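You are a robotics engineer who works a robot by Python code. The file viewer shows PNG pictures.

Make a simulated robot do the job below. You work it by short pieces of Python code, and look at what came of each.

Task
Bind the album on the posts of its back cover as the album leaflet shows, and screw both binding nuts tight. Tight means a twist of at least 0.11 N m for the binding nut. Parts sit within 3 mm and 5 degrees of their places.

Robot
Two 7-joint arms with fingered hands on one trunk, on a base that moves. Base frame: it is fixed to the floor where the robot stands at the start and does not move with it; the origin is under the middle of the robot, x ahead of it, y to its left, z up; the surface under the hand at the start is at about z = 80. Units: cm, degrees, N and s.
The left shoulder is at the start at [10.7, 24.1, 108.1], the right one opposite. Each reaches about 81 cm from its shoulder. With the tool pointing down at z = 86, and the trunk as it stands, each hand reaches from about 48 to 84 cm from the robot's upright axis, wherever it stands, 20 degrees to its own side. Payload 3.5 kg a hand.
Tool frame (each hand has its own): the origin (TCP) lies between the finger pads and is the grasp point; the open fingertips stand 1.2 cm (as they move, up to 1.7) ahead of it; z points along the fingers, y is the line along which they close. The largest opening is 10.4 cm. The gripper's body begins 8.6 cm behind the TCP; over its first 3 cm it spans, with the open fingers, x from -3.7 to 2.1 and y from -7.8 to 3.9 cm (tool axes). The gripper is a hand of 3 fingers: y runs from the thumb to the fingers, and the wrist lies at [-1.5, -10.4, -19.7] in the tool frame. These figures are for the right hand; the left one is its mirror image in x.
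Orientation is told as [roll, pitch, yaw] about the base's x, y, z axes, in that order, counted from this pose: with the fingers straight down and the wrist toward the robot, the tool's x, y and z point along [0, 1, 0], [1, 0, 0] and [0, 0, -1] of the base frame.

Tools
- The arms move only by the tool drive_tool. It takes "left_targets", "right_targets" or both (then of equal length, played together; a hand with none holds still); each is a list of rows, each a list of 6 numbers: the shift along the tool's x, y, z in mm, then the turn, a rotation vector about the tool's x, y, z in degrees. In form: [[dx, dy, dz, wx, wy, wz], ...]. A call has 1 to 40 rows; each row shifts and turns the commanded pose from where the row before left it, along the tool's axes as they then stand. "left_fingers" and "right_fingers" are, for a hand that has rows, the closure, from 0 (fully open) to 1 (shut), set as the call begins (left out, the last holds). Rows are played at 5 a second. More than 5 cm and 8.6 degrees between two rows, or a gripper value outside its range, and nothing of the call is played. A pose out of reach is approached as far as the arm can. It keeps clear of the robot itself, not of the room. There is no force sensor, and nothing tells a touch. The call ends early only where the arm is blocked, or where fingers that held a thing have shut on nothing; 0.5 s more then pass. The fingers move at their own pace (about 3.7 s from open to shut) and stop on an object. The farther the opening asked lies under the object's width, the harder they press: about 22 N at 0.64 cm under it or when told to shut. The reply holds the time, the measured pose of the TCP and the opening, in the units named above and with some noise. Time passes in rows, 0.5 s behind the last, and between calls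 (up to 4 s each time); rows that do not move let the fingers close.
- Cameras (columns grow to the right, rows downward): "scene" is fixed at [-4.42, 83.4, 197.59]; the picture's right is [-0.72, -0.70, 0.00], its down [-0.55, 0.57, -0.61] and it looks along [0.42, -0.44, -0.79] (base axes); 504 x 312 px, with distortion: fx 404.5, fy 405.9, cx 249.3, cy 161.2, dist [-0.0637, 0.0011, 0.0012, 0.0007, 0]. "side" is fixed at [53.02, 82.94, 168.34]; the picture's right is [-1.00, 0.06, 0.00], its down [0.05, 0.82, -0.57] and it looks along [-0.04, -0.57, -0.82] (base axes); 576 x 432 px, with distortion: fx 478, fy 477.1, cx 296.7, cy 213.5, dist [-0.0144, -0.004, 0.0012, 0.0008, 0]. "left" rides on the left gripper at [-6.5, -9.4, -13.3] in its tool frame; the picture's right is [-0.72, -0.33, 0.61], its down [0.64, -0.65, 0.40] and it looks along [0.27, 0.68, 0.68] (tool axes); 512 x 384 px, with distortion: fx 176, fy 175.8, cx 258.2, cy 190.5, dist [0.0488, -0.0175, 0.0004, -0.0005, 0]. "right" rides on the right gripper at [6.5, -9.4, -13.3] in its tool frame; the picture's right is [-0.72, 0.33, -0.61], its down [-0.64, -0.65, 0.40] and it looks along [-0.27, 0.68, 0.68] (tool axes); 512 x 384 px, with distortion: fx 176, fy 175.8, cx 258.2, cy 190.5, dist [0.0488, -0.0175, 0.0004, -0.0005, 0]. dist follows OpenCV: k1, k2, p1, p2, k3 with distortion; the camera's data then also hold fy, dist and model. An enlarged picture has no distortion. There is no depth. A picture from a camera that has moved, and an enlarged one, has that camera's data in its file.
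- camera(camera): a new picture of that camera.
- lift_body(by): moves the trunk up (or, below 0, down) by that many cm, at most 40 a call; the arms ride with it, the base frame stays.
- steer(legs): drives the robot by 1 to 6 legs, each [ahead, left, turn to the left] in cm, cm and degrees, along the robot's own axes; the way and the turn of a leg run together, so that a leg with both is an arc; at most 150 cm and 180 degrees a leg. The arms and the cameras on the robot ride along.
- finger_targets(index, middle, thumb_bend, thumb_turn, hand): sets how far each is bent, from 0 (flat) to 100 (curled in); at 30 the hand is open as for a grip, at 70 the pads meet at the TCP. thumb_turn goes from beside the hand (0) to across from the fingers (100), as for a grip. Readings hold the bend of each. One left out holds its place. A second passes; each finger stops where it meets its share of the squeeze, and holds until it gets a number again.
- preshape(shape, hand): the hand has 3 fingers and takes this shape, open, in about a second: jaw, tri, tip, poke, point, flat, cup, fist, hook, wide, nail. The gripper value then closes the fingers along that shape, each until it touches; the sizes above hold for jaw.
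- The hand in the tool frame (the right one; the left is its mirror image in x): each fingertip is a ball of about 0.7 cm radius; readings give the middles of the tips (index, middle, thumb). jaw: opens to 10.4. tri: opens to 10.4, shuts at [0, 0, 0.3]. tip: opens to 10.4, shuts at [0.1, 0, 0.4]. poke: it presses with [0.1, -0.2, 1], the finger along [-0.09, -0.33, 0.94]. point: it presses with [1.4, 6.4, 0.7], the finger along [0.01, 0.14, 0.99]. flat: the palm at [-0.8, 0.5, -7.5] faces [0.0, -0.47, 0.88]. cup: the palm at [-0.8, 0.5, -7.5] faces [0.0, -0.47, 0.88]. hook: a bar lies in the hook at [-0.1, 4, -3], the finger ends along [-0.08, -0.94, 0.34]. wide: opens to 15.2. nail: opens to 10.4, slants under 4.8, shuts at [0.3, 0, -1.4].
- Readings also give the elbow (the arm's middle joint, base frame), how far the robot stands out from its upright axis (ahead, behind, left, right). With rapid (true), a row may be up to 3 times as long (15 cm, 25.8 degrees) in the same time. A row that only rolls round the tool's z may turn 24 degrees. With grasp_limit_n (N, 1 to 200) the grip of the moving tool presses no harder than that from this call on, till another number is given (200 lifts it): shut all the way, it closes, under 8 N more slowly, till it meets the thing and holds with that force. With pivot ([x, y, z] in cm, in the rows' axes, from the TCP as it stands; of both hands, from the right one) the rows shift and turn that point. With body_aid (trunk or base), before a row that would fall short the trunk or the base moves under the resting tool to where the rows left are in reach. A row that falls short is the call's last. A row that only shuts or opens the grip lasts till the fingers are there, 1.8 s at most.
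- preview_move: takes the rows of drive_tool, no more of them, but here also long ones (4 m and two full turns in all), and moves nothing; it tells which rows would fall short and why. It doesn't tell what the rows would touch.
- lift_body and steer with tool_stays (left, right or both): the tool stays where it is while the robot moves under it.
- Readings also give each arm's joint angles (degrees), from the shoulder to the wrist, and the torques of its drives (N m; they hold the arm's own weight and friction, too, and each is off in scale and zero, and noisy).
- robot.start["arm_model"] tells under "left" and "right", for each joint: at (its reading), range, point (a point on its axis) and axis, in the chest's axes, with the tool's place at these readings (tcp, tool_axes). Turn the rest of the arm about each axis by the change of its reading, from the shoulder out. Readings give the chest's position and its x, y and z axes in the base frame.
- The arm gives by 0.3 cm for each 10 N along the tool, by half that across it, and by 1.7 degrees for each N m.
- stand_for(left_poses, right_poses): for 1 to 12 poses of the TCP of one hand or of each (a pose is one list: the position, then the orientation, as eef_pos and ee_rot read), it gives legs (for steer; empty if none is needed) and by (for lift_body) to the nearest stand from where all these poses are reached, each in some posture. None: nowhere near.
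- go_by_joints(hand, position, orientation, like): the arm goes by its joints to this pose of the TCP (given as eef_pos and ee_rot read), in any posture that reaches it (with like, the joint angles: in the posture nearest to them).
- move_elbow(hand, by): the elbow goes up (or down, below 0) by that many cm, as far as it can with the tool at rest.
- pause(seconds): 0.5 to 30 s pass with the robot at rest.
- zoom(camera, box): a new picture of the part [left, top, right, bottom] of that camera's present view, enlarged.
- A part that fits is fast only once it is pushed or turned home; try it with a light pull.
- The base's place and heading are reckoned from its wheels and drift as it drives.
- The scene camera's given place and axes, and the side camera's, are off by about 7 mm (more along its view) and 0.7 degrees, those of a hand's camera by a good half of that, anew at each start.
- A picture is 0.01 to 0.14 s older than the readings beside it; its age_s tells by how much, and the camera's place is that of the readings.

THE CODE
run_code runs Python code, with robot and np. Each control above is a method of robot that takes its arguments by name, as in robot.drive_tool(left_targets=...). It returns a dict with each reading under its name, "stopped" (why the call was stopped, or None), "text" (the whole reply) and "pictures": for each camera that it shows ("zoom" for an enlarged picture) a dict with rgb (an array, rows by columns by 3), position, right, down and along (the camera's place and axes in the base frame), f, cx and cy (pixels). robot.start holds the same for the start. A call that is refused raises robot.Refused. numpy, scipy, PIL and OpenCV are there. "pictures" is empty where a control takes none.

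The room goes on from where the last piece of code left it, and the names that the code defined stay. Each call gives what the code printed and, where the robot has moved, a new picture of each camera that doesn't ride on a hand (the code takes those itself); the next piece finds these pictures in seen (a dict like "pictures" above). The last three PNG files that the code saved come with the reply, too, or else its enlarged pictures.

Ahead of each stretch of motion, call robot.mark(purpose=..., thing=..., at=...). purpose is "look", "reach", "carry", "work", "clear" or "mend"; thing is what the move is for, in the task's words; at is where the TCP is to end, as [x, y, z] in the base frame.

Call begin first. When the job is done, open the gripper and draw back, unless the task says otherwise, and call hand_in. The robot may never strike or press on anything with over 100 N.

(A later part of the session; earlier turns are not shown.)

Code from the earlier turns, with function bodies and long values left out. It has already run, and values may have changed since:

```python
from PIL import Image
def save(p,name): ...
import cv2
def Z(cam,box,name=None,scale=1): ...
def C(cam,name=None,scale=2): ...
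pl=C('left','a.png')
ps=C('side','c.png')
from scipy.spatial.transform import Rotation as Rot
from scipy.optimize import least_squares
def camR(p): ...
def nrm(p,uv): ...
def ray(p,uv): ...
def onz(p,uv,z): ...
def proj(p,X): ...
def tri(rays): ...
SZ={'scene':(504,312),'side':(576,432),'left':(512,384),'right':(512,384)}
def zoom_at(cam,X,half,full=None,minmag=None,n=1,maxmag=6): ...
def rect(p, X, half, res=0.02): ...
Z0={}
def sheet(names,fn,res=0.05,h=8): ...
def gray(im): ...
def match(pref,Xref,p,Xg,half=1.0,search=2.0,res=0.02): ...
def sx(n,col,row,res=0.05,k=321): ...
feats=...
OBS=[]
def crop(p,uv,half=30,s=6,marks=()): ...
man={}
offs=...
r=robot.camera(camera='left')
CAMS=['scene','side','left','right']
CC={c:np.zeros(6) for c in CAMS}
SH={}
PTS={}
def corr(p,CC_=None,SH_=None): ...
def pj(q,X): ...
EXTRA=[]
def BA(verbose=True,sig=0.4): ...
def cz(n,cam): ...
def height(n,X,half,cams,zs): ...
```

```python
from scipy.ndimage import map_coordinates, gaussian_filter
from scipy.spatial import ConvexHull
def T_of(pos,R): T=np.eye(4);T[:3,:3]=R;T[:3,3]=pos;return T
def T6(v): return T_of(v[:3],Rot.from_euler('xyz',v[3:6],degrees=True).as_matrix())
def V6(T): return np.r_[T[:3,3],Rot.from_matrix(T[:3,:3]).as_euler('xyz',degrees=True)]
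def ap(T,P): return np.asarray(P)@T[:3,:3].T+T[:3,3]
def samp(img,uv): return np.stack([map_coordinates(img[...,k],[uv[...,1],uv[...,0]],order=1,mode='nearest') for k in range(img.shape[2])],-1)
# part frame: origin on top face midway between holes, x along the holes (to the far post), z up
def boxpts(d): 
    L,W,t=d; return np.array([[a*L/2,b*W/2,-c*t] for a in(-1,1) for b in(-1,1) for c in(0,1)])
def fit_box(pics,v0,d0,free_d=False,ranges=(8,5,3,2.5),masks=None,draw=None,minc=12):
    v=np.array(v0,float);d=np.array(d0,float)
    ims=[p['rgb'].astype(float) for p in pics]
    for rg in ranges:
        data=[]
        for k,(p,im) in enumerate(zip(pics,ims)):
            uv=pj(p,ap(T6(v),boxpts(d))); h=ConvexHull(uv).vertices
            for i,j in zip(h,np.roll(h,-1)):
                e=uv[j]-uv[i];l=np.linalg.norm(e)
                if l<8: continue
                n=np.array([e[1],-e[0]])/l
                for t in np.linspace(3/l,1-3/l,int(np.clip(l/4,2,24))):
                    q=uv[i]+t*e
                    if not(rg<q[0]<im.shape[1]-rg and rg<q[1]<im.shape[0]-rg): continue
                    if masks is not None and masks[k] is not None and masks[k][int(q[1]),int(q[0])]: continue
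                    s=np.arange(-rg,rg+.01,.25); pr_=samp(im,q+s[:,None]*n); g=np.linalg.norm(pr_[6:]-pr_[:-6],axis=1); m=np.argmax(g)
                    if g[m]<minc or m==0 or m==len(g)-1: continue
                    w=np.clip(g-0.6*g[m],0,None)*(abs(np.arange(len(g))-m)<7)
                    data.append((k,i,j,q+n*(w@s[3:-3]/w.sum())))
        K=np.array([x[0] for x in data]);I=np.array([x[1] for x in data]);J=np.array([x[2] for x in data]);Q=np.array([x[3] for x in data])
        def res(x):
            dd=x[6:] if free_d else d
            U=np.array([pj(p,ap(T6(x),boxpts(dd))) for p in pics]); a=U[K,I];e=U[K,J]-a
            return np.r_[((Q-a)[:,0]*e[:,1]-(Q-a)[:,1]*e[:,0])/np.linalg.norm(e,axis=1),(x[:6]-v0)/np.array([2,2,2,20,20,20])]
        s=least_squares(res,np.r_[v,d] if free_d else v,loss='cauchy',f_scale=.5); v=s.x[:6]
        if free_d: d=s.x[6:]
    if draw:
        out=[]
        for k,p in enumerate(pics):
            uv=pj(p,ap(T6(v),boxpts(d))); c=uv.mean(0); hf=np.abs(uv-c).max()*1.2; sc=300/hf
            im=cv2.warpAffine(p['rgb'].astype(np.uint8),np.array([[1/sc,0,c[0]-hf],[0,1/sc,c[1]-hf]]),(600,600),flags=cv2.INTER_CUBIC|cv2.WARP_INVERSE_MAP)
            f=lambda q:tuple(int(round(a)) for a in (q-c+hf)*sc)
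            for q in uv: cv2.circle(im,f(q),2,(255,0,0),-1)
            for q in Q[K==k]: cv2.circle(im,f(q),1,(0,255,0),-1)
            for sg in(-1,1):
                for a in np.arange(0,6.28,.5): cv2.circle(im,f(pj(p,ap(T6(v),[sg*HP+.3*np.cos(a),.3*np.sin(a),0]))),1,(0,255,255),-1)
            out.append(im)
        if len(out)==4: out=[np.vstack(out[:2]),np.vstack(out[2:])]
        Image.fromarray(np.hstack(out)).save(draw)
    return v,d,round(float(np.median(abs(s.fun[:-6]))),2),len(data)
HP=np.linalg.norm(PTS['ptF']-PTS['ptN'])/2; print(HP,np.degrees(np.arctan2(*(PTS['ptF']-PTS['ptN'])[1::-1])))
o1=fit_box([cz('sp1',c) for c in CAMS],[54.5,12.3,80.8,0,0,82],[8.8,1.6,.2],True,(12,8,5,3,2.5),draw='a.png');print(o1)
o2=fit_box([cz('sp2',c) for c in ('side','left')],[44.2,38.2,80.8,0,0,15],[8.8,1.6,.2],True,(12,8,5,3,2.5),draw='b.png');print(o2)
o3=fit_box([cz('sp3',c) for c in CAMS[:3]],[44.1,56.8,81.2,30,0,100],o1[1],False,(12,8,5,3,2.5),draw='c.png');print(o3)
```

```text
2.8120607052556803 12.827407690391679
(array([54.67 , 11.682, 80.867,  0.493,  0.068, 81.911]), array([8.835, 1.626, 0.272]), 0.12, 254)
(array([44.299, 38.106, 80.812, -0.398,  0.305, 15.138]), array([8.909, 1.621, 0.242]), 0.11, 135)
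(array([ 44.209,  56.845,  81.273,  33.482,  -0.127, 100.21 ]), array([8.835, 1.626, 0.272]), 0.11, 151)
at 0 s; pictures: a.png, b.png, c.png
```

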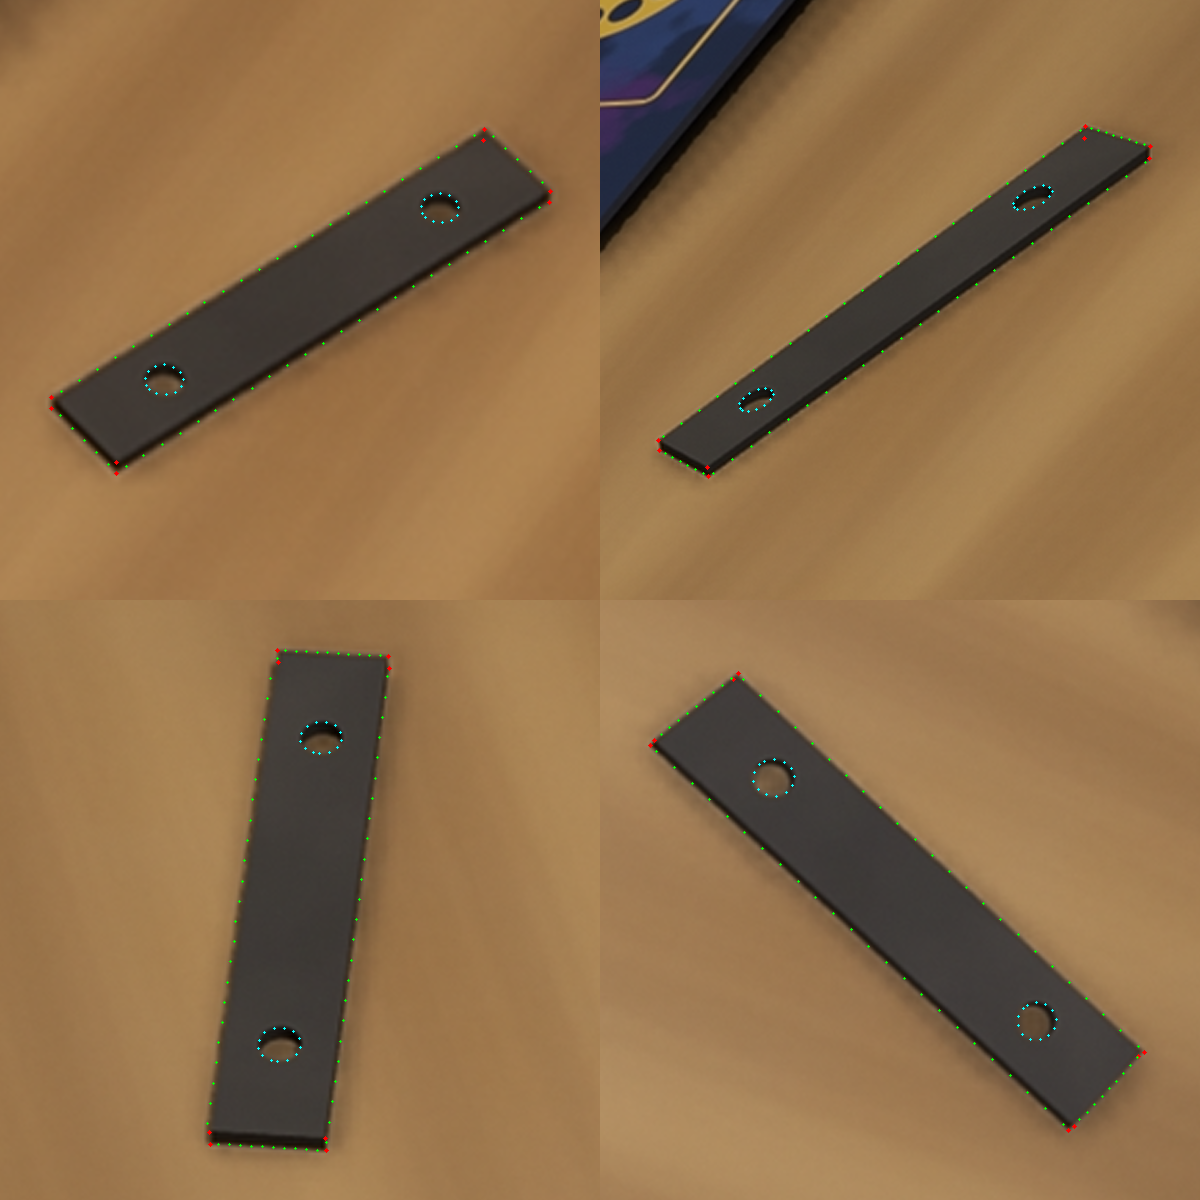

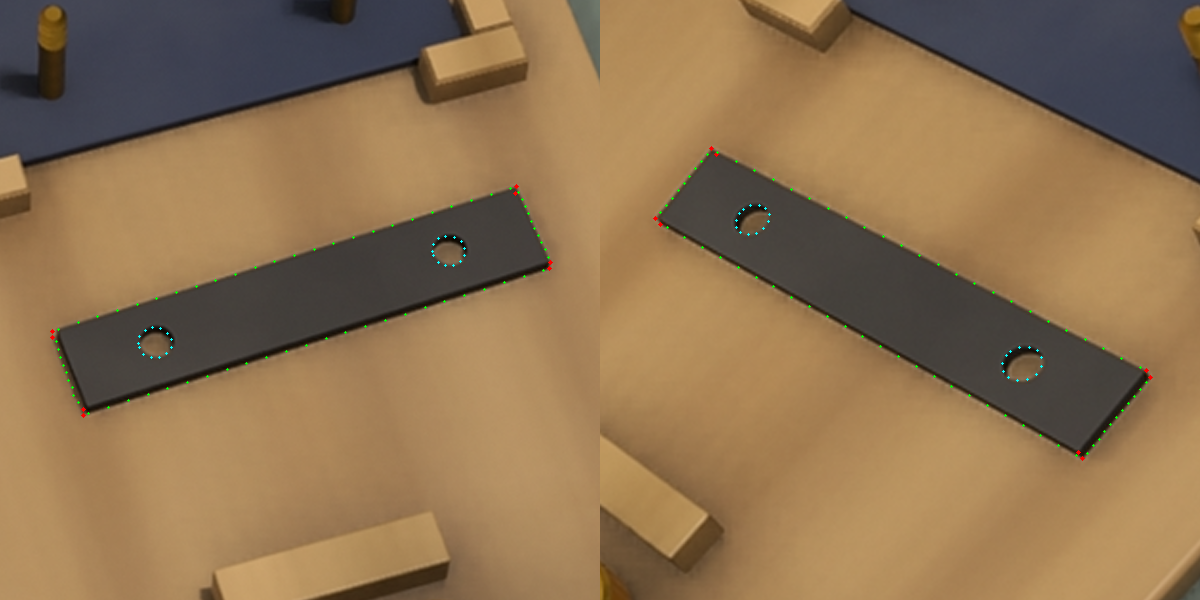

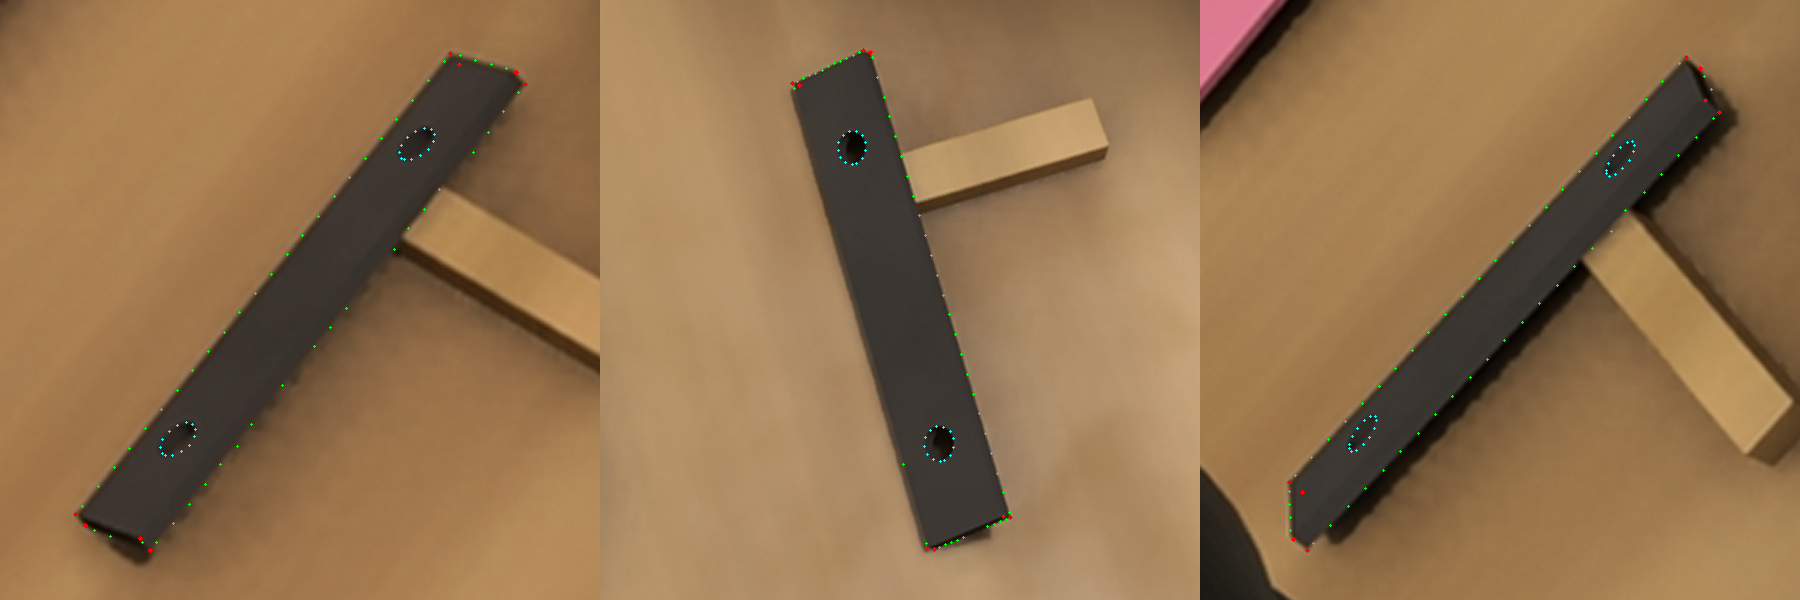

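```python
def rectT(p,T,xr,yr,res=0.02,z=0):
    xs=np.arange(xr[1],xr[0]-1e-6,-res); ys=np.arange(yr[1],yr[0]-1e-6,-res)
    X,Y=np.meshgrid(xs,ys,indexing='ij'); uv=pj(p,ap(T,np.stack([X,Y,np.full(X.shape,z)],-1))).astype(np.float32)
    return cv2.remap(p['rgb'].astype(np.uint8),uv[...,0],uv[...,1],cv2.INTER_CUBIC)
def hole(p,X,search=1.0):
    res=.01; im=rect(p,X,search,res).astype(np.float32).max(2)
    k=cv2.blur(im,(35,35)); r,c=np.unravel_index(np.argmin(k),k.shape); ctr=np.array([r,c],float)
    for it in range(3):
        pts=[]
        for a in np.linspace(0,2*np.pi,48,endpoint=False):
            s=np.arange(15,50.); d=np.array([np.cos(a),np.sin(a)]); v=map_coordinates(im,(ctr+s[:,None]*d).T,order=1,mode='nearest')
            out=np.median(v[-9:]); i=np.where(v<0.75*out)[0]
            if len(i): pts.append(ctr+(s[i[-1]]+.5)*d)
        pts=np.array(pts); f=least_squares(lambda x:np.linalg.norm(pts-x[:2],axis=1)-x[2],[*ctr,30],loss='soft_l1'); ctr=f.x[:2]
    n=(im.shape[0]-1)/2
    return np.array([X[0]-(ctr[0]-n)*res,X[1]-(ctr[1]-n)*res,X[2]]),f.x[2]*res
for n,z,hs in [('yellow',81.59,[(65.55,28.7),(60.05,27.45)]),('green',81.59,[(61.8,45.1),(56.3,43.9)]),('pink',81.59,[(57.4,61.3),(51.9,60.1)]),('cover',81.70,[(69.8,12.6),(64.3,11.4)])]:
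    for nm,h in zip('FN',hs):
        for cam in CAMS:
            if (n,cam) in Z0:
                X,rad=hole(cz(n,cam),[*h,z]); print(n,nm,cam,X,round(rad,3))
```

```text
yellow F scene [65.508 28.699 81.59 ] 0.306
yellow F side [65.519 28.69  81.59 ] 0.305
yellow F left [64.517 29.876 81.59 ] 0.336
yellow F right [65.526 28.692 81.59 ] 0.305
yellow N scene [60.029 27.459 81.59 ] 0.3
yellow N side [60.035 27.45  81.59 ] 0.305
yellow N left [60.045 27.457 81.59 ] 0.305
yellow N right [60.037 27.452 81.59 ] 0.305
green F scene [61.754 45.347 81.59 ] 0.304
green F side [61.769 45.347 81.59 ] 0.305
green F left [61.774 45.35  81.59 ] 0.307
green F right [61.76  45.332 81.59 ] 0.302
green N scene [56.275 44.113 81.59 ] 0.307
green N side [56.286 44.11  81.59 ] 0.308
green N left [56.277 44.107 81.59 ] 0.309
green N right [56.273 44.082 81.59 ] 0.305
pink F scene [57.361 61.541 81.59 ] 0.303
pink F side [57.369 61.524 81.59 ] 0.305
pink F left [57.395 61.538 81.59 ] 0.309
pink N scene [51.874 60.303 81.59 ] 0.303
pink N side [51.888 60.288 81.59 ] 0.305
pink N left [51.899 60.296 81.59 ] 0.307
cover F scene [69.848 12.675 81.7  ] 0.311
cover F side [69.857 12.664 81.7  ] 0.311
cover F left [69.864 12.665 81.7  ] 0.307
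cover F right [69.861 12.674 81.7  ] 0.31
cover N scene [64.361 11.436 81.7  ] 0.305
cover N side [64.366 11.432 81.7  ] 0.309
cover N left [64.367 11.432 81.7  ] 0.305
cover N right [64.359 11.436 81.7  ] 0.31
at 0 s; pictures: none, as the robot has not moved
```

```python
R0=np.array([[0,1,0],[1,0,0],[0,0,-1.]])
def pose(pos,yaw=0,roll=0,pitch=0): return T_of(np.array(pos,float),Rot.from_euler('xyz',[roll,pitch,yaw],degrees=True).as_matrix()@R0)
def rpy(T): return Rot.from_matrix(T[:3,:3]@R0.T).as_euler('xyz',degrees=True)
LAST=dict(robot.start)
def meas(h,r=None):
    r=r or LAST; e=r[h+'_ee_rot']; return pose(r[h+'_eef_pos'],e[2],e[0],e[1])
CMD={h:pose(LAST[h+'_eef_pos']) for h in('left','right')}
def row(A,B):
    D=np.linalg.inv(A)@B; return [float(x) for x in np.r_[D[:3,3]*10,Rot.from_matrix(D[:3,:3]).as_rotvec(degrees=True)]]
def rows_of(A,Ts):
    out=[]
    for B in Ts: out.append(row(A,B));A=B
    return out
def prev(h,Ts):
    r=robot.preview_move(**{h+'_targets':rows_of(CMD[h],Ts)}); return r['text']
AM=robot.start['arm_model']
def FK(h,q,r=None):
    r=r or LAST; m=AM[h]; T=T_of(np.array(r['chest position']),np.array(r['chest axes']).T); pts=[]
    for i in range(7):
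        p=np.array(m['point'][i]);a=np.array(m['axis'][i]);a/=np.linalg.norm(a)
        pts.append(ap(T,p)); R=Rot.from_rotvec(a*np.radians(q[i]-m['at'][i])).as_matrix(); T=T@T_of(p-R@p,R)
    return T@T_of(m['tcp'],np.array(m['tool_axes']).T),np.array(pts)
print(FK('left',LAST['left_joint angles']))
for h in('left','right'):
    print(h,'yellow',prev(h,[pose([63.8,23.8,92],13),pose([63.8,23.8,82],13),pose([46.8,28.2,86],13),pose([46.8,28.2,82],13)]))
    print(h,'cover',prev(h,[pose([68,7,92],13),pose([68,7,82],13),pose([46.8,28.2,86],13)]))
    print(h,'sp1',prev(h,[pose([54.7,11.7,92],-8),pose([54.7,11.7,81],-8),pose([45.7,33,84],-77 if h=='left' else 103),pose([45.7,33,81],-77 if h=='left' else 103)]))
    for sg in(1,-1):
        print(h,'screw',sg,prev(h,[pose([45.7,33,90],0)]+[pose([45.7,33,84],sg*a) for a in range(0,200,20)]))
print(prev('left',[pose([55.8,56,92],13),pose([55.8,56,82],13),pose([44.2,56.8,81],10,0,33),pose([35.4,56.3,82],0),pose([42.7,45.5,82],13)]))
```

```text
(array([[  0.   ,   1.   ,  -0.001,  31.459],
       [  1.   ,  -0.   ,  -0.002,  47.27 ],
       [ -0.002,  -0.001,  -1.   , 103.457],
       [  0.   ,   0.   ,   0.   ,   1.   ]]), array([[ 10.67 ,  17.47 , 108.174],
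       [ 10.67 ,  24.17 , 108.174],
       [  9.544,  32.419, 104.628],
       [  8.248,  52.817,  98.606],
       [ 12.705,  53.43 , 106.819],
       [ 21.03 ,  48.817, 123.189],
       [ 24.339,  48.814, 118.791]]))
left yellow every row is in reach
left fingertips at the last pose, as now bent (base frame): [[52.7, 28.8, 81.8], [52.4, 30.5, 81.7], [41.2, 26.7, 81.9]]
left cover left hand would fall short: row 1, 2, 3 (row 1: joint 2 at its end (1 is at the shoulder); short by 10.3 cm and 2.0 degrees; another posture of the arm reaches the last pose; with body_aid the robot looks for a place from which the rows are in reach)
left fingertips at the last pose, as now bent (base frame): [[52.7, 28.8, 85.8], [52.4, 30.5, 85.7], [41.1, 26.8, 85.9]]
left sp1 every row is in reach
left fingertips at the last pose, as now bent (base frame): [[46.5, 27.1, 80.8], [48.2, 27.4, 80.7], [44.5, 38.6, 80.9]]
left screw 1 left hand would fall short: row 9, 10, 11 (row 9: joint 2, 7 at its end (1 is at the shoulder); short by 0.2 cm and 20.0 degrees; another posture of the arm reaches the last pose; with body_aid the robot looks for a place from which the rows are in reach)
left fingertips at the last pose, as now bent (base frame): [[40.0, 33.5, 83.8], [39.9, 31.8, 83.7], [51.7, 32.9, 83.9]]
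left screw -1 every row is in reach
left fingertips at the last pose, as now bent (base frame): [[40.0, 33.5, 83.8], [39.9, 31.8, 83.7], [51.7, 32.9, 83.9]]
right yellow right hand would fall short: row 1, 2, 3, 4 (row 1: joint 2 at its end (1 is at the shoulder); short by 9.6 cm and 4.0 degrees; no clear posture reaches the last pose from here; it does with the base 7.1 cm ahead and 7.1 to the left; it does with the tool turned by [29.0, 7.0, 0.0] degrees about the base axes; with body_aid the robot looks for a place from which the rows are in reach)
right fingertips at the last pose, as now bent (base frame): [[52.2, 30.0, 81.7], [52.7, 28.4, 81.6], [40.9, 26.8, 81.8]]
right cover right hand would fall short: row 3 (row 3: joint 2 at its end (1 is at the shoulder); short by 9.3 cm and 0.0 degrees; no clear posture reaches the last pose from here; it does with the base 7.1 cm ahead and 7.1 to the left; it does with the tool turned by [29.0, 7.0, 0.0] degrees about the base axes; with body_aid the robot looks for a place from which the rows are in reach)
right fingertips at the last pose, as now bent (base frame): [[52.2, 30.1, 85.7], [52.7, 28.4, 85.6], [40.9, 26.8, 85.8]]
right sp1 right hand would fall short: row 3, 4 (row 3: joint 2, 7 at its end (1 is at the shoulder); short by 6.4 cm and 31.0 degrees; no clear posture reaches the last pose from here; it does with the base 7.1 cm ahead and 7.1 to the left; it does with the tool turned by [25.0, -16.0, 0.0] degrees about the base axes; with body_aid the robot looks for a place from which the rows are in reach)
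right fingertips at the last pose, as now bent (base frame): [[43.7, 38.5, 80.7], [45.3, 39.0, 80.6], [46.9, 27.2, 80.8]]
right screw 1 right hand would fall short: row 1, 2, 3, 4, 5, 6, 7, 8, 9, 10, 11 (row 1: joint 2 at its end (1 is at the shoulder); short by 17.6 cm and 0.0 degrees; no clear posture reaches the last pose from here; it does with the base 21.2 cm ahead and 21.2 to the left; with body_aid the robot looks for a place from which the rows are in reach)
right fingertips at the last pose, as now bent (base frame): [[39.8, 32.4, 83.7], [39.7, 34.1, 83.6], [51.5, 33.0, 83.8]]
right screw -1 right hand would fall short: row 1, 2, 3, 4, 5, 6, 7, 8, 9, 10, 11 (row 1: joint 2 at its end (1 is at the shoulder); short by 17.6 cm and 0.0 degrees; no clear posture reaches the last pose from here; it does with the base 21.2 cm ahead and 21.2 to the left; with body_aid the robot looks for a place from which the rows are in reach)
right fingertips at the last pose, as now bent (base frame): [[39.8, 32.4, 83.7], [39.7, 34.1, 83.6], [51.5, 33.0, 83.8]]
every row is in reach
left fingertips at the last pose, as now bent (base frame): [[48.6, 46.1, 81.8], [48.3, 47.8, 81.7], [37.1, 44.1, 81.9]]
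at 0 s; pictures: scene, side
```

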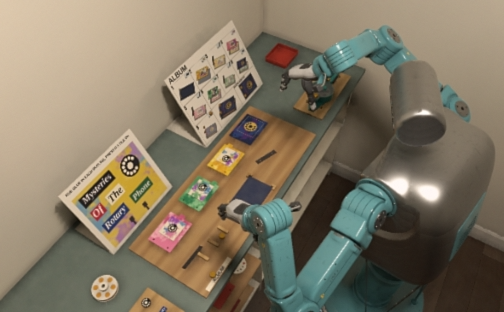

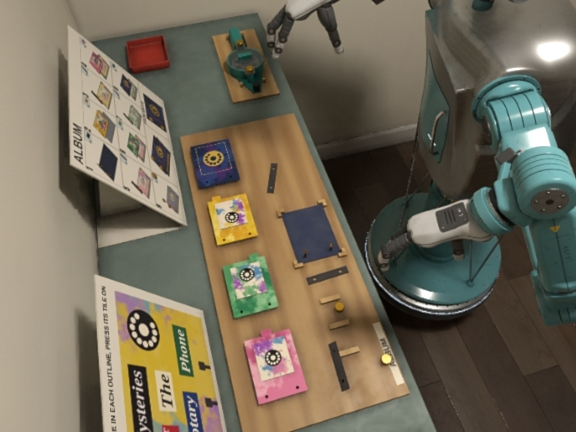

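```python
P=[[63.8,23.8,82,0,0,13],[46.8,28.2,82,0,0,13],[68.3,6.8,82,0,0,13],[68.3,6.8,86,0,0,13],[54.7,11.7,81,0,0,-8],[45.7,33,81,0,0,-77],[55.8,56,82,0,0,13],[44.2,56.8,81,0,33,10],[35.4,56.3,82,0,0,0]]
print(robot.stand_for(left_poses=P)['text'])
print(robot.stand_for(left_poses=P[1:4])['text'])
print(prev('left',[pose([46.8,28.2,86],13),pose([68.3,6.8,85],13),pose([68.3,6.8,82],13)]))
print(prev('left',[pose([46.8,28.2,86],-77),pose([68.3,6.8,85],-77),pose([68.3,6.8,81],-77)]))
print(prev('left',[pose([46.8,28.2,86],13),pose([54.7,11.7,86],-8),pose([54.7,11.7,79.5],-8),pose([54.7,11.7,85],-8),pose([45.7,33,84],-77),pose([45.7,33,80],-77)]))
```

```text
legs: [[7.5, 0.0, 0.0], [0.0, 0.0, -15.0]]
by: 10.0
legs: [[0.0, -7.5, 0.0]]
by: -10.0
left hand would fall short: row 2, 3 (row 2: joint 1, 2 at its end (1 is at the shoulder); short by 11.7 cm and 0.0 degrees; another posture of the arm reaches the last pose; with body_aid the robot looks for a place from which the rows are in reach)
left fingertips at the last pose, as now bent (base frame): [[74.2, 7.4, 81.8], [73.9, 9.0, 81.7], [62.6, 5.3, 81.9]]
left hand would fall short: row 2, 3 (row 2: joint 1, 2 at its end (1 is at the shoulder); short by 9.9 cm and 0.0 degrees; another posture of the arm reaches the last pose; with body_aid the robot looks for a place from which the rows are in reach)
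left fingertips at the last pose, as now bent (base frame): [[69.1, 0.9, 80.8], [70.8, 1.1, 80.7], [67.1, 12.4, 80.9]]
every row is in reach
left fingertips at the last pose, as now bent (base frame): [[46.5, 27.1, 79.8], [48.2, 27.4, 79.7], [44.5, 38.6, 79.9]]
at 0 s; pictures: scene, side
```

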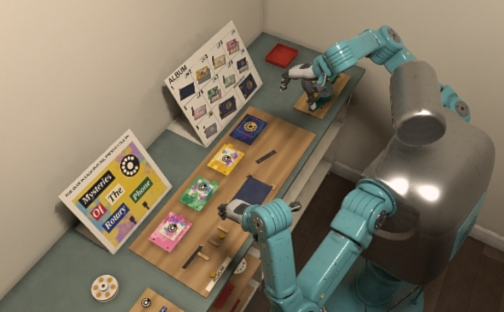

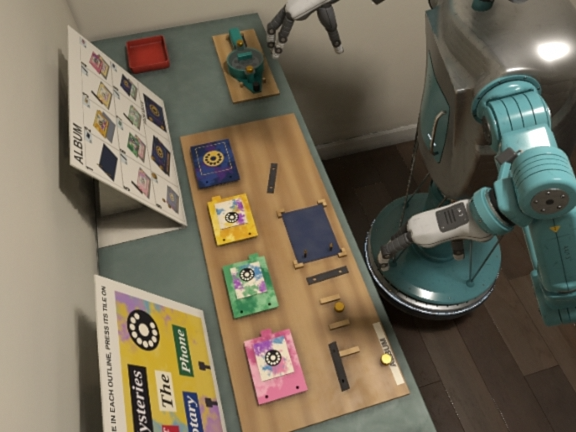

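```python
def tips(h='left',r=None):
    r=r or LAST; return ap(meas(h,r),np.array(r[h+'_fingertips']))
def draw_tips(p,P,rad=.7,s=2):
    im=cv2.resize(p['rgb'].astype(np.uint8),None,fx=s,fy=s,interpolation=cv2.INTER_CUBIC)
    for X in P:
        d=X-p['position'];d/=np.linalg.norm(d);a=np.cross(d,[0,0,1.]);a/=np.linalg.norm(a);b=np.cross(d,a)
        for t in np.arange(0,6.28,.3):
            uv=(pj(p,X+rad*(a*np.cos(t)+b*np.sin(t)))+.5)*s-.5; cv2.circle(im,(int(round(uv[0])),int(round(uv[1]))),1,(0,255,0),-1)
    return im
tl=tips();tr=tips('right')
Image.fromarray(draw_tips(corr(zoom_at('side',tr.mean(0)+[-2,0,3],8,ps)),tr)).save('a.png')
Image.fromarray(np.hstack([draw_tips(corr(zoom_at('left',X,2.2,pl)),tl,s=1.5) for X in (tl[:2].mean(0),tl[2])])).save('b.png')
Image.fromarray(draw_tips(corr(zoom_at('side',tl.mean(0)+[-2,0,1],7,ps)),tl)).save('c.png')
```

```text
at 0 s; pictures: a.png, b.png, c.png
```

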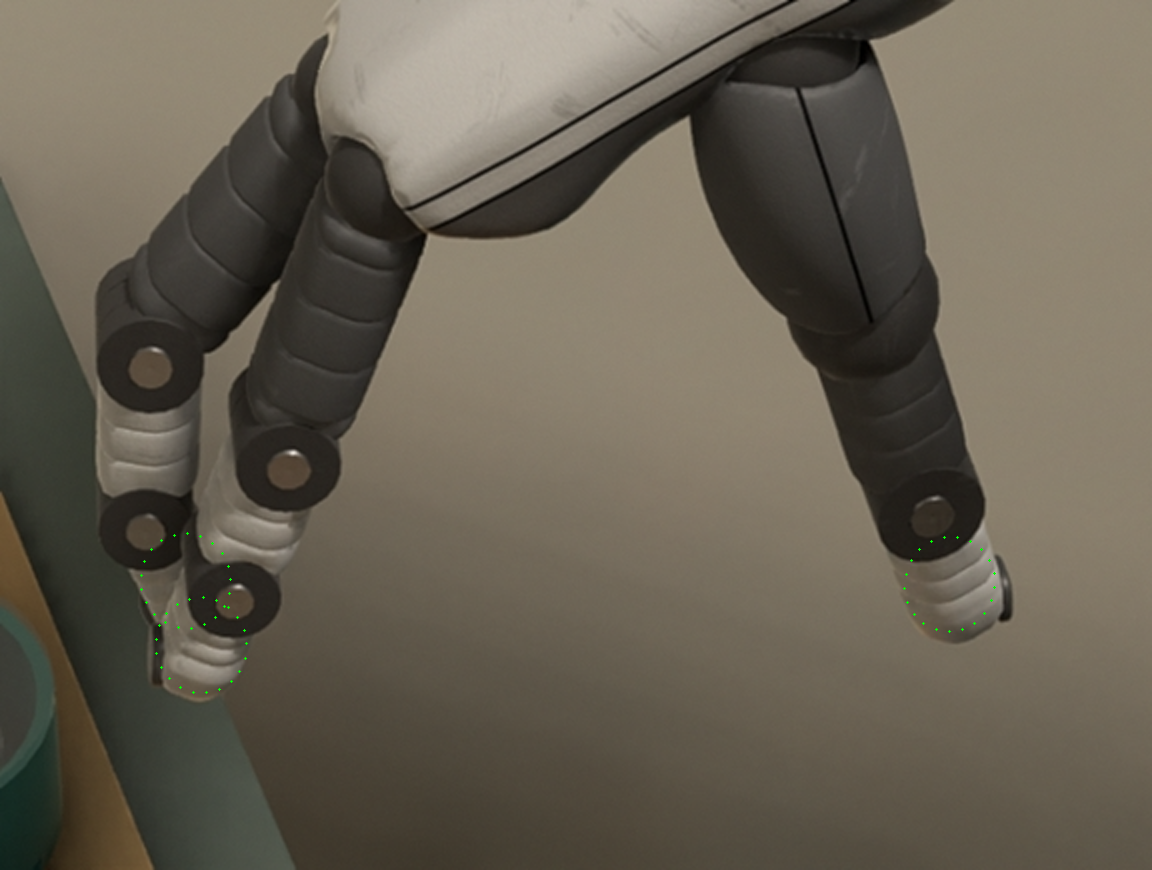

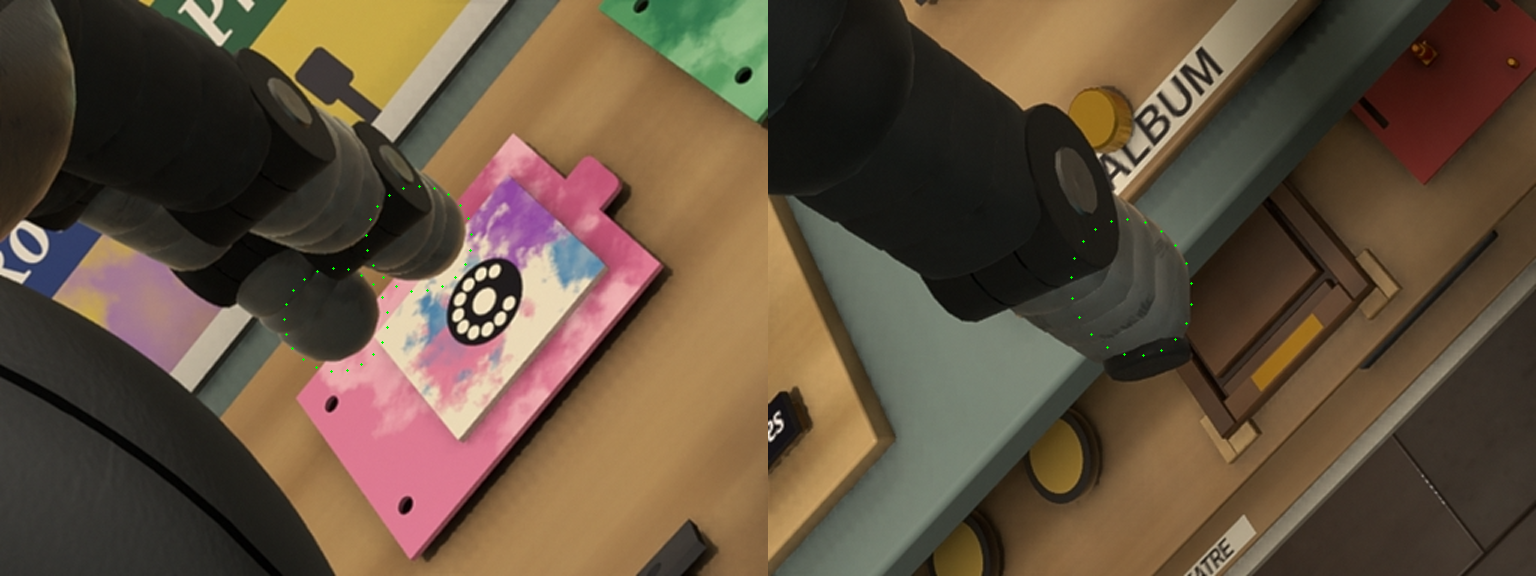

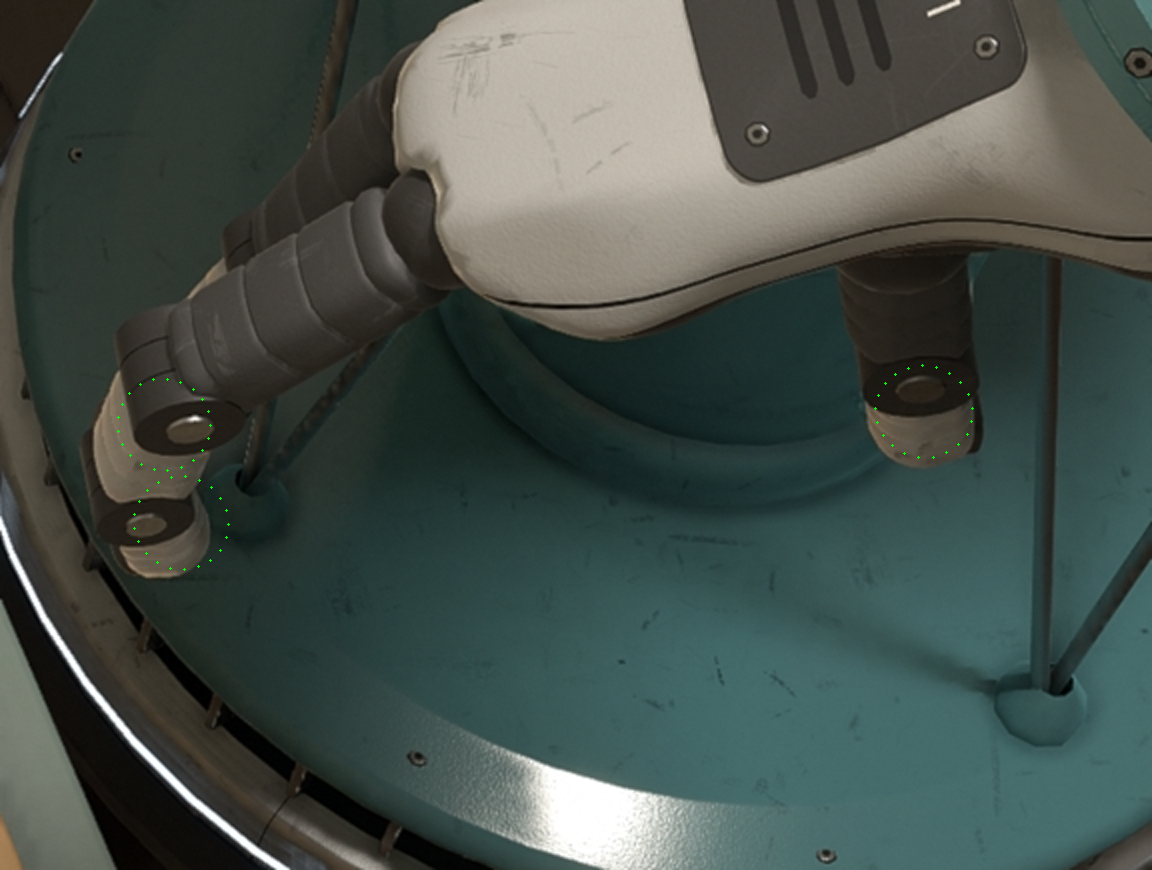

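```python
from scipy.spatial.transform import Slerp
from scipy.interpolate import interp1d
HIST=[]
def path(A,Ts,v=3.0,w=7.0,blend=2.0):
    Ts=[A]+list(Ts); P=np.array([T[:3,3] for T in Ts]); Rs=Rot.from_matrix([T[:3,:3] for T in Ts])
    d=np.maximum(np.maximum(np.linalg.norm(np.diff(P,axis=0),axis=1)/v,np.degrees((Rs[:-1].inv()*Rs[1:]).magnitude())/w),1e-6)
    s=np.r_[0,np.cumsum(d)]; L=s[-1]
    n=1
    while True:
        pf=np.minimum(1,np.minimum(np.arange(1,n+1),np.arange(n,0,-1))/3.)
        if pf.sum()>=L: break
        n+=1
    u=np.cumsum(pf)/pf.sum()*L; f=interp1d(s,P,axis=0); sl=Slerp(s,Rs); out=[]
    for x in u:
        x=min(x,L); b=min(blend/v,x,L-x); xs=np.clip(x+np.linspace(-b,b,9),0,L)
        out.append(T_of(f(xs).mean(0),sl(xs).mean().as_matrix()))
    return out
def report(r,h='left'):
    print('t',r['clock'],'stopped',r['stopped'],'| pos',r[h+'_eef_pos'],'rot',r[h+'_ee_rot'],'| cmd',CMD[h][:3,3],rpy(CMD[h]),'| gap',r[h+'_finger_gap'],'bend',r[h+'_bend'])
    print('  tips',np.array(r[h+'_fingertips']).tolist(),'q',r[h+'_joint angles'],'tq',r[h+'_joint torques'],'chest',r['chest position'])
def upd(r,h='left',quiet=False):
    global LAST
    LAST=dict(r); HIST.append(({k:v for k,v in r.items() if k!='pictures'},CMD[h].copy()))
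    if not quiet: report(r,h)
    if r['stopped']: print(r['text'])
    return r
def play(Ts,fingers=None,h='left',quiet=False,**kw):
    rows=rows_of(CMD[h],Ts); a={h+'_targets':rows}
    if fingers is not None: a[h+'_fingers']=float(fingers)
    r=robot.drive_tool(**a,**kw); CMD[h]=Ts[-1].copy(); return upd(r,h,quiet)
def go(Ts,fingers=None,h='left',v=3.0,w=7.0,blend=2.0,**kw):
    if isinstance(Ts,np.ndarray): Ts=[Ts]
    return play(path(CMD[h],Ts,v,w,blend),fingers,h,**kw)
def grip(f,n=1,h='left',**kw): return play([CMD[h]]*n,f,h,**kw)
def mark(p,t,T): robot.mark(purpose=p,thing=t,at=[round(float(x),2) for x in T[:3,3]])
Ty=T6([62.78,28.07,81.59,0,0,12.75])
g=ap(Ty,[0,-5.3,0]); print(g)
mark('reach','yellow page',pose([g[0],g[1],82.1]))
r=go([pose([g[0]-1,g[1]+.7,89],12.75),pose([g[0],g[1],85],12.75)],0.0)
print(r['text'])
```

```text
[63.95  22.901 81.59 ]
t 4.0 stopped None | pos [64.0, 22.83, 85.18] rot [0.0, 0.1, 12.8] | cmd [63.95  22.901 85.   ] [ 0.    0.   12.75] | gap 10.38 bend [30.0, 30.0, 30.0, 97.0]
  tips [[-0.55, 5.8, 0.34], [1.11, 5.81, 0.42], [0.04, -5.83, 0.26]] q [-55.1, 143.5, 53.5, 96.1, 64.5, -55.0, 84.8] tq [14.41, 0.85, 5.44, -1.95, -0.47, 0.16, 0.08] chest [8.8, 0.02, 108.8]
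clock: 4.0
left_eef_pos: [64.0, 22.83, 85.18]
left_ee_rot: [0.0, 0.1, 12.8]
left_finger_gap: 10.38
left_shape: jaw
left_bend: [30.0, 30.0, 30.0, 97.0]
left_fingertips: [[-0.55, 5.8, 0.34], [1.11, 5.81, 0.42], [0.04, -5.83, 0.26]]
left_joint angles: [-55.1, 143.5, 53.5, 96.1, 64.5, -55.0, 84.8]
left_joint torques: [14.41, 0.85, 5.44, -1.95, -0.47, 0.16, 0.08]
left_elbow: [35.46, 40.33, 115.76]
right_eef_pos: [46.73, 7.92, 113.2]
right_ee_rot: [-0.1, 0.0, -0.1]
right_finger_gap: 10.35
right_shape: jaw
right_bend: [30.0, 30.0, 30.0, 97.0]
right_fingertips: [[0.54, 5.78, 0.32], [-1.12, 5.96, 0.36], [0.0, -5.9, 0.17]]
right_joint angles: [131.3, -3.1, -70.2, 84.7, -102.2, 109.0, -95.9]
right_joint torques: [14.69, 3.21, 3.09, -1.8, -0.43, 0.03, 0.16]
right_elbow: [37.07, -19.85, 122.74]
left joints allow a turn about the tool's z of: [90.0, -20.0]
trunk travel left (down, up): [-18.0, 57.4]
robot x, y, heading: [-0.18, 0.34, -0.1]
stands out: [71.4, 24.0, 47.8, 29.8]
chest position: [8.8, 0.02, 108.8]
chest axes: [[0.9702, 0.0, -0.2424], [0.0, 1.0, 0.0], [0.2424, 0.0, 0.9702]]
at 4 s; pictures: scene, side
```

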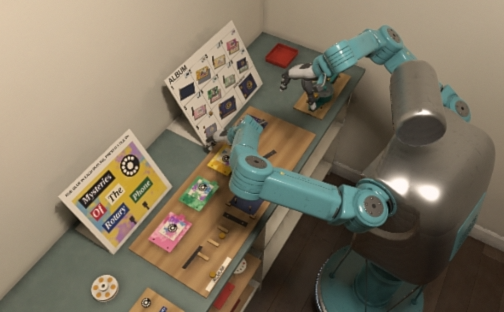

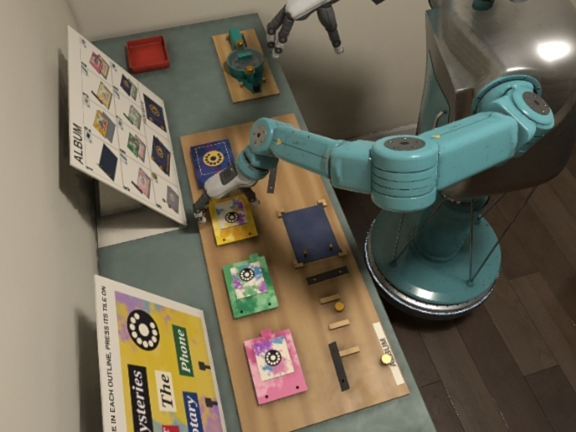

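```python
FE={fn:(n,h) for fn,(n,X,h) in feats.items() if fn!='nut1'}
REFUV={fn:uv for fn,p,uv in OBS if p['cam']=='side'}
NS=[0]
def inview(full,cam,X,m=10):
    c=(np.array(X)-full['position'])@camR(full)
    if c[2]<=1 or np.hypot(c[0],c[1])/c[2]>1.9: return False
    uv=proj(full,X)[0]; return m<uv[0]<SZ[cam][0]-m and m<uv[1]<SZ[cam][1]-m
def shoot(names,cam='left',thr=.93,fn=None):
    NS[0]+=1; sid=cam+str(NS[0]); full=C(cam,fn); got=[]
    for f in names:
        if not inview(full,cam,PTS[f]): continue
        n,h=FE[f]; p=zoom_at(cam,PTS[f],h+1.2,full); p['shot']=sid
        ref=cz(n,'side'); X=onz(ref,REFUV[f],PTS[f][2])
        uv,m=match(ref,X,corr(p),X,h,1.0)
        got.append((f,round(m,2),(uv-pj(corr(p),X)).round(1).tolist()))
        if m>thr: OBS.append((f,p,uv))
    print(sid,got); return sid,full
sid,full=shoot(FE,fn='a.png')
print('cam in tool',ap(np.linalg.inv(meas('left')),full['position']),ap(np.linalg.inv(meas('left',robot.start)),pl['position']))
BA()
tl=tips()
Image.fromarray(draw_tips(corr(zoom_at('side',tl.mean(0)+[-2,0,-1],7,ps)),tl)).save('b.png')
p=zoom_at('left',tl.mean(0)+[-2,0,-1],6,full);p['shot']=sid
Image.fromarray(draw_tips(corr(p),tl)).save('c.png')
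```

```text
left1 [('dial_c', 1.0, [-0.2, 5.3]), ('fr1', 0.99, [-3.0, 8.5]), ('fr2', 0.98, [0.8, 6.0]), ('fr4', 0.99, [-1.2, 12.7]), ('dial_y', 0.96, [-5.6, 10.6]), ('dial_g', 1.0, [-6.8, 10.0]), ('dial_p', 1.0, [-6.5, 8.2])]
cam in tool [ -6.512  -9.409 -13.244] [ -6.617  -9.328 -13.345]
scene [ 0.604 -0.045  0.279  0.35   0.347  0.015] [0.295 0.27  0.272 0.102 0.118 0.121]
side [-0.135 -0.087  0.01   0.055 -0.078  0.063] [0.232 0.196 0.2   0.083 0.116 0.097]
left [-0.164 -0.1    0.163 -0.138  0.093 -0.157] [0.171 0.155 0.203 0.099 0.087 0.086]
right [-0.15   0.091 -0.113 -0.175 -0.189  0.129] [0.17  0.166 0.22  0.127 0.138 0.124]
left0 [ 0.001  0.008  0.    -0.022  0.019 -0.006]
left1 [ 0.005 -0.004  0.003  0.002  0.003  0.025]
right0 [-0.004  0.002 -0.003  0.017  0.02  -0.015]
dial_c [68.318  5.566 81.922] [0.191 0.168 0.202] [('scene0', 0.1), ('side0', 0.0), ('left0', 0.0), ('right0', 0.1), ('left1', 0.0)]
dial_g [60.425 37.436 82.11 ] [0.173 0.147 0.199] [('scene0', 0.1), ('side0', 0.1), ('left0', 0.1), ('right0', 0.2), ('left1', 0.1)]
dial_p [55.806 54.698 82.111] [0.171 0.143 0.199] [('scene0', 0.2), ('side0', 0.0), ('left0', 0.1), ('left1', 0.0)]
dial_y [63.662 23.157 82.111] [0.178 0.154 0.199] [('scene0', 0.1), ('side0', 0.1), ('left0', 0.2), ('right0', 0.1), ('left1', 0.1)]
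fr1 [70.859 10.452 81.923] [0.188 0.163 0.202] [('scene0', 0.1), ('side0', 0.1), ('left0', 0.1), ('right0', 0.1), ('left1', 0.1)]
fr2 [72.708  2.06  81.923] [0.195 0.171 0.202] [('scene0', 0.1), ('side0', 0.1), ('left0', 0.1), ('right0', 0.0), ('left1', 0.0)]
fr3 [65.825  0.578 81.921] [0.195 0.174 0.202] [('scene0', 0.1), ('side0', 0.0), ('left0', 0.1), ('right0', 0.1)]
fr4 [63.978  8.968 81.923] [0.188 0.165 0.202] [('scene0', 0.1), ('side0', 0.1), ('left0', 0.1), ('right0', 0.1), ('left1', 0.0)]
lab [34.943 52.857 80.813] [0.177 0.152 0.2  ] [('scene0', 0.2), ('side0', 0.1), ('left0', 0.1)]
nut1 [42.608 45.442 82.096] [0.175 0.149 0.198] [('scene0', 0.5), ('side0', 0.1), ('left0', 0.2)]
ptF [48.315 33.586 83.789] [0.177 0.151 0.197] [('side0', 0.1), ('left0', 0.1), ('right0', 0.1)]
ptN [42.855 32.342 83.789] [0.179 0.153 0.197] [('side0', 0.1), ('left0', 0.1), ('right0', 0.1)]
at 4 s; pictures: a.png, b.png, c.png
```

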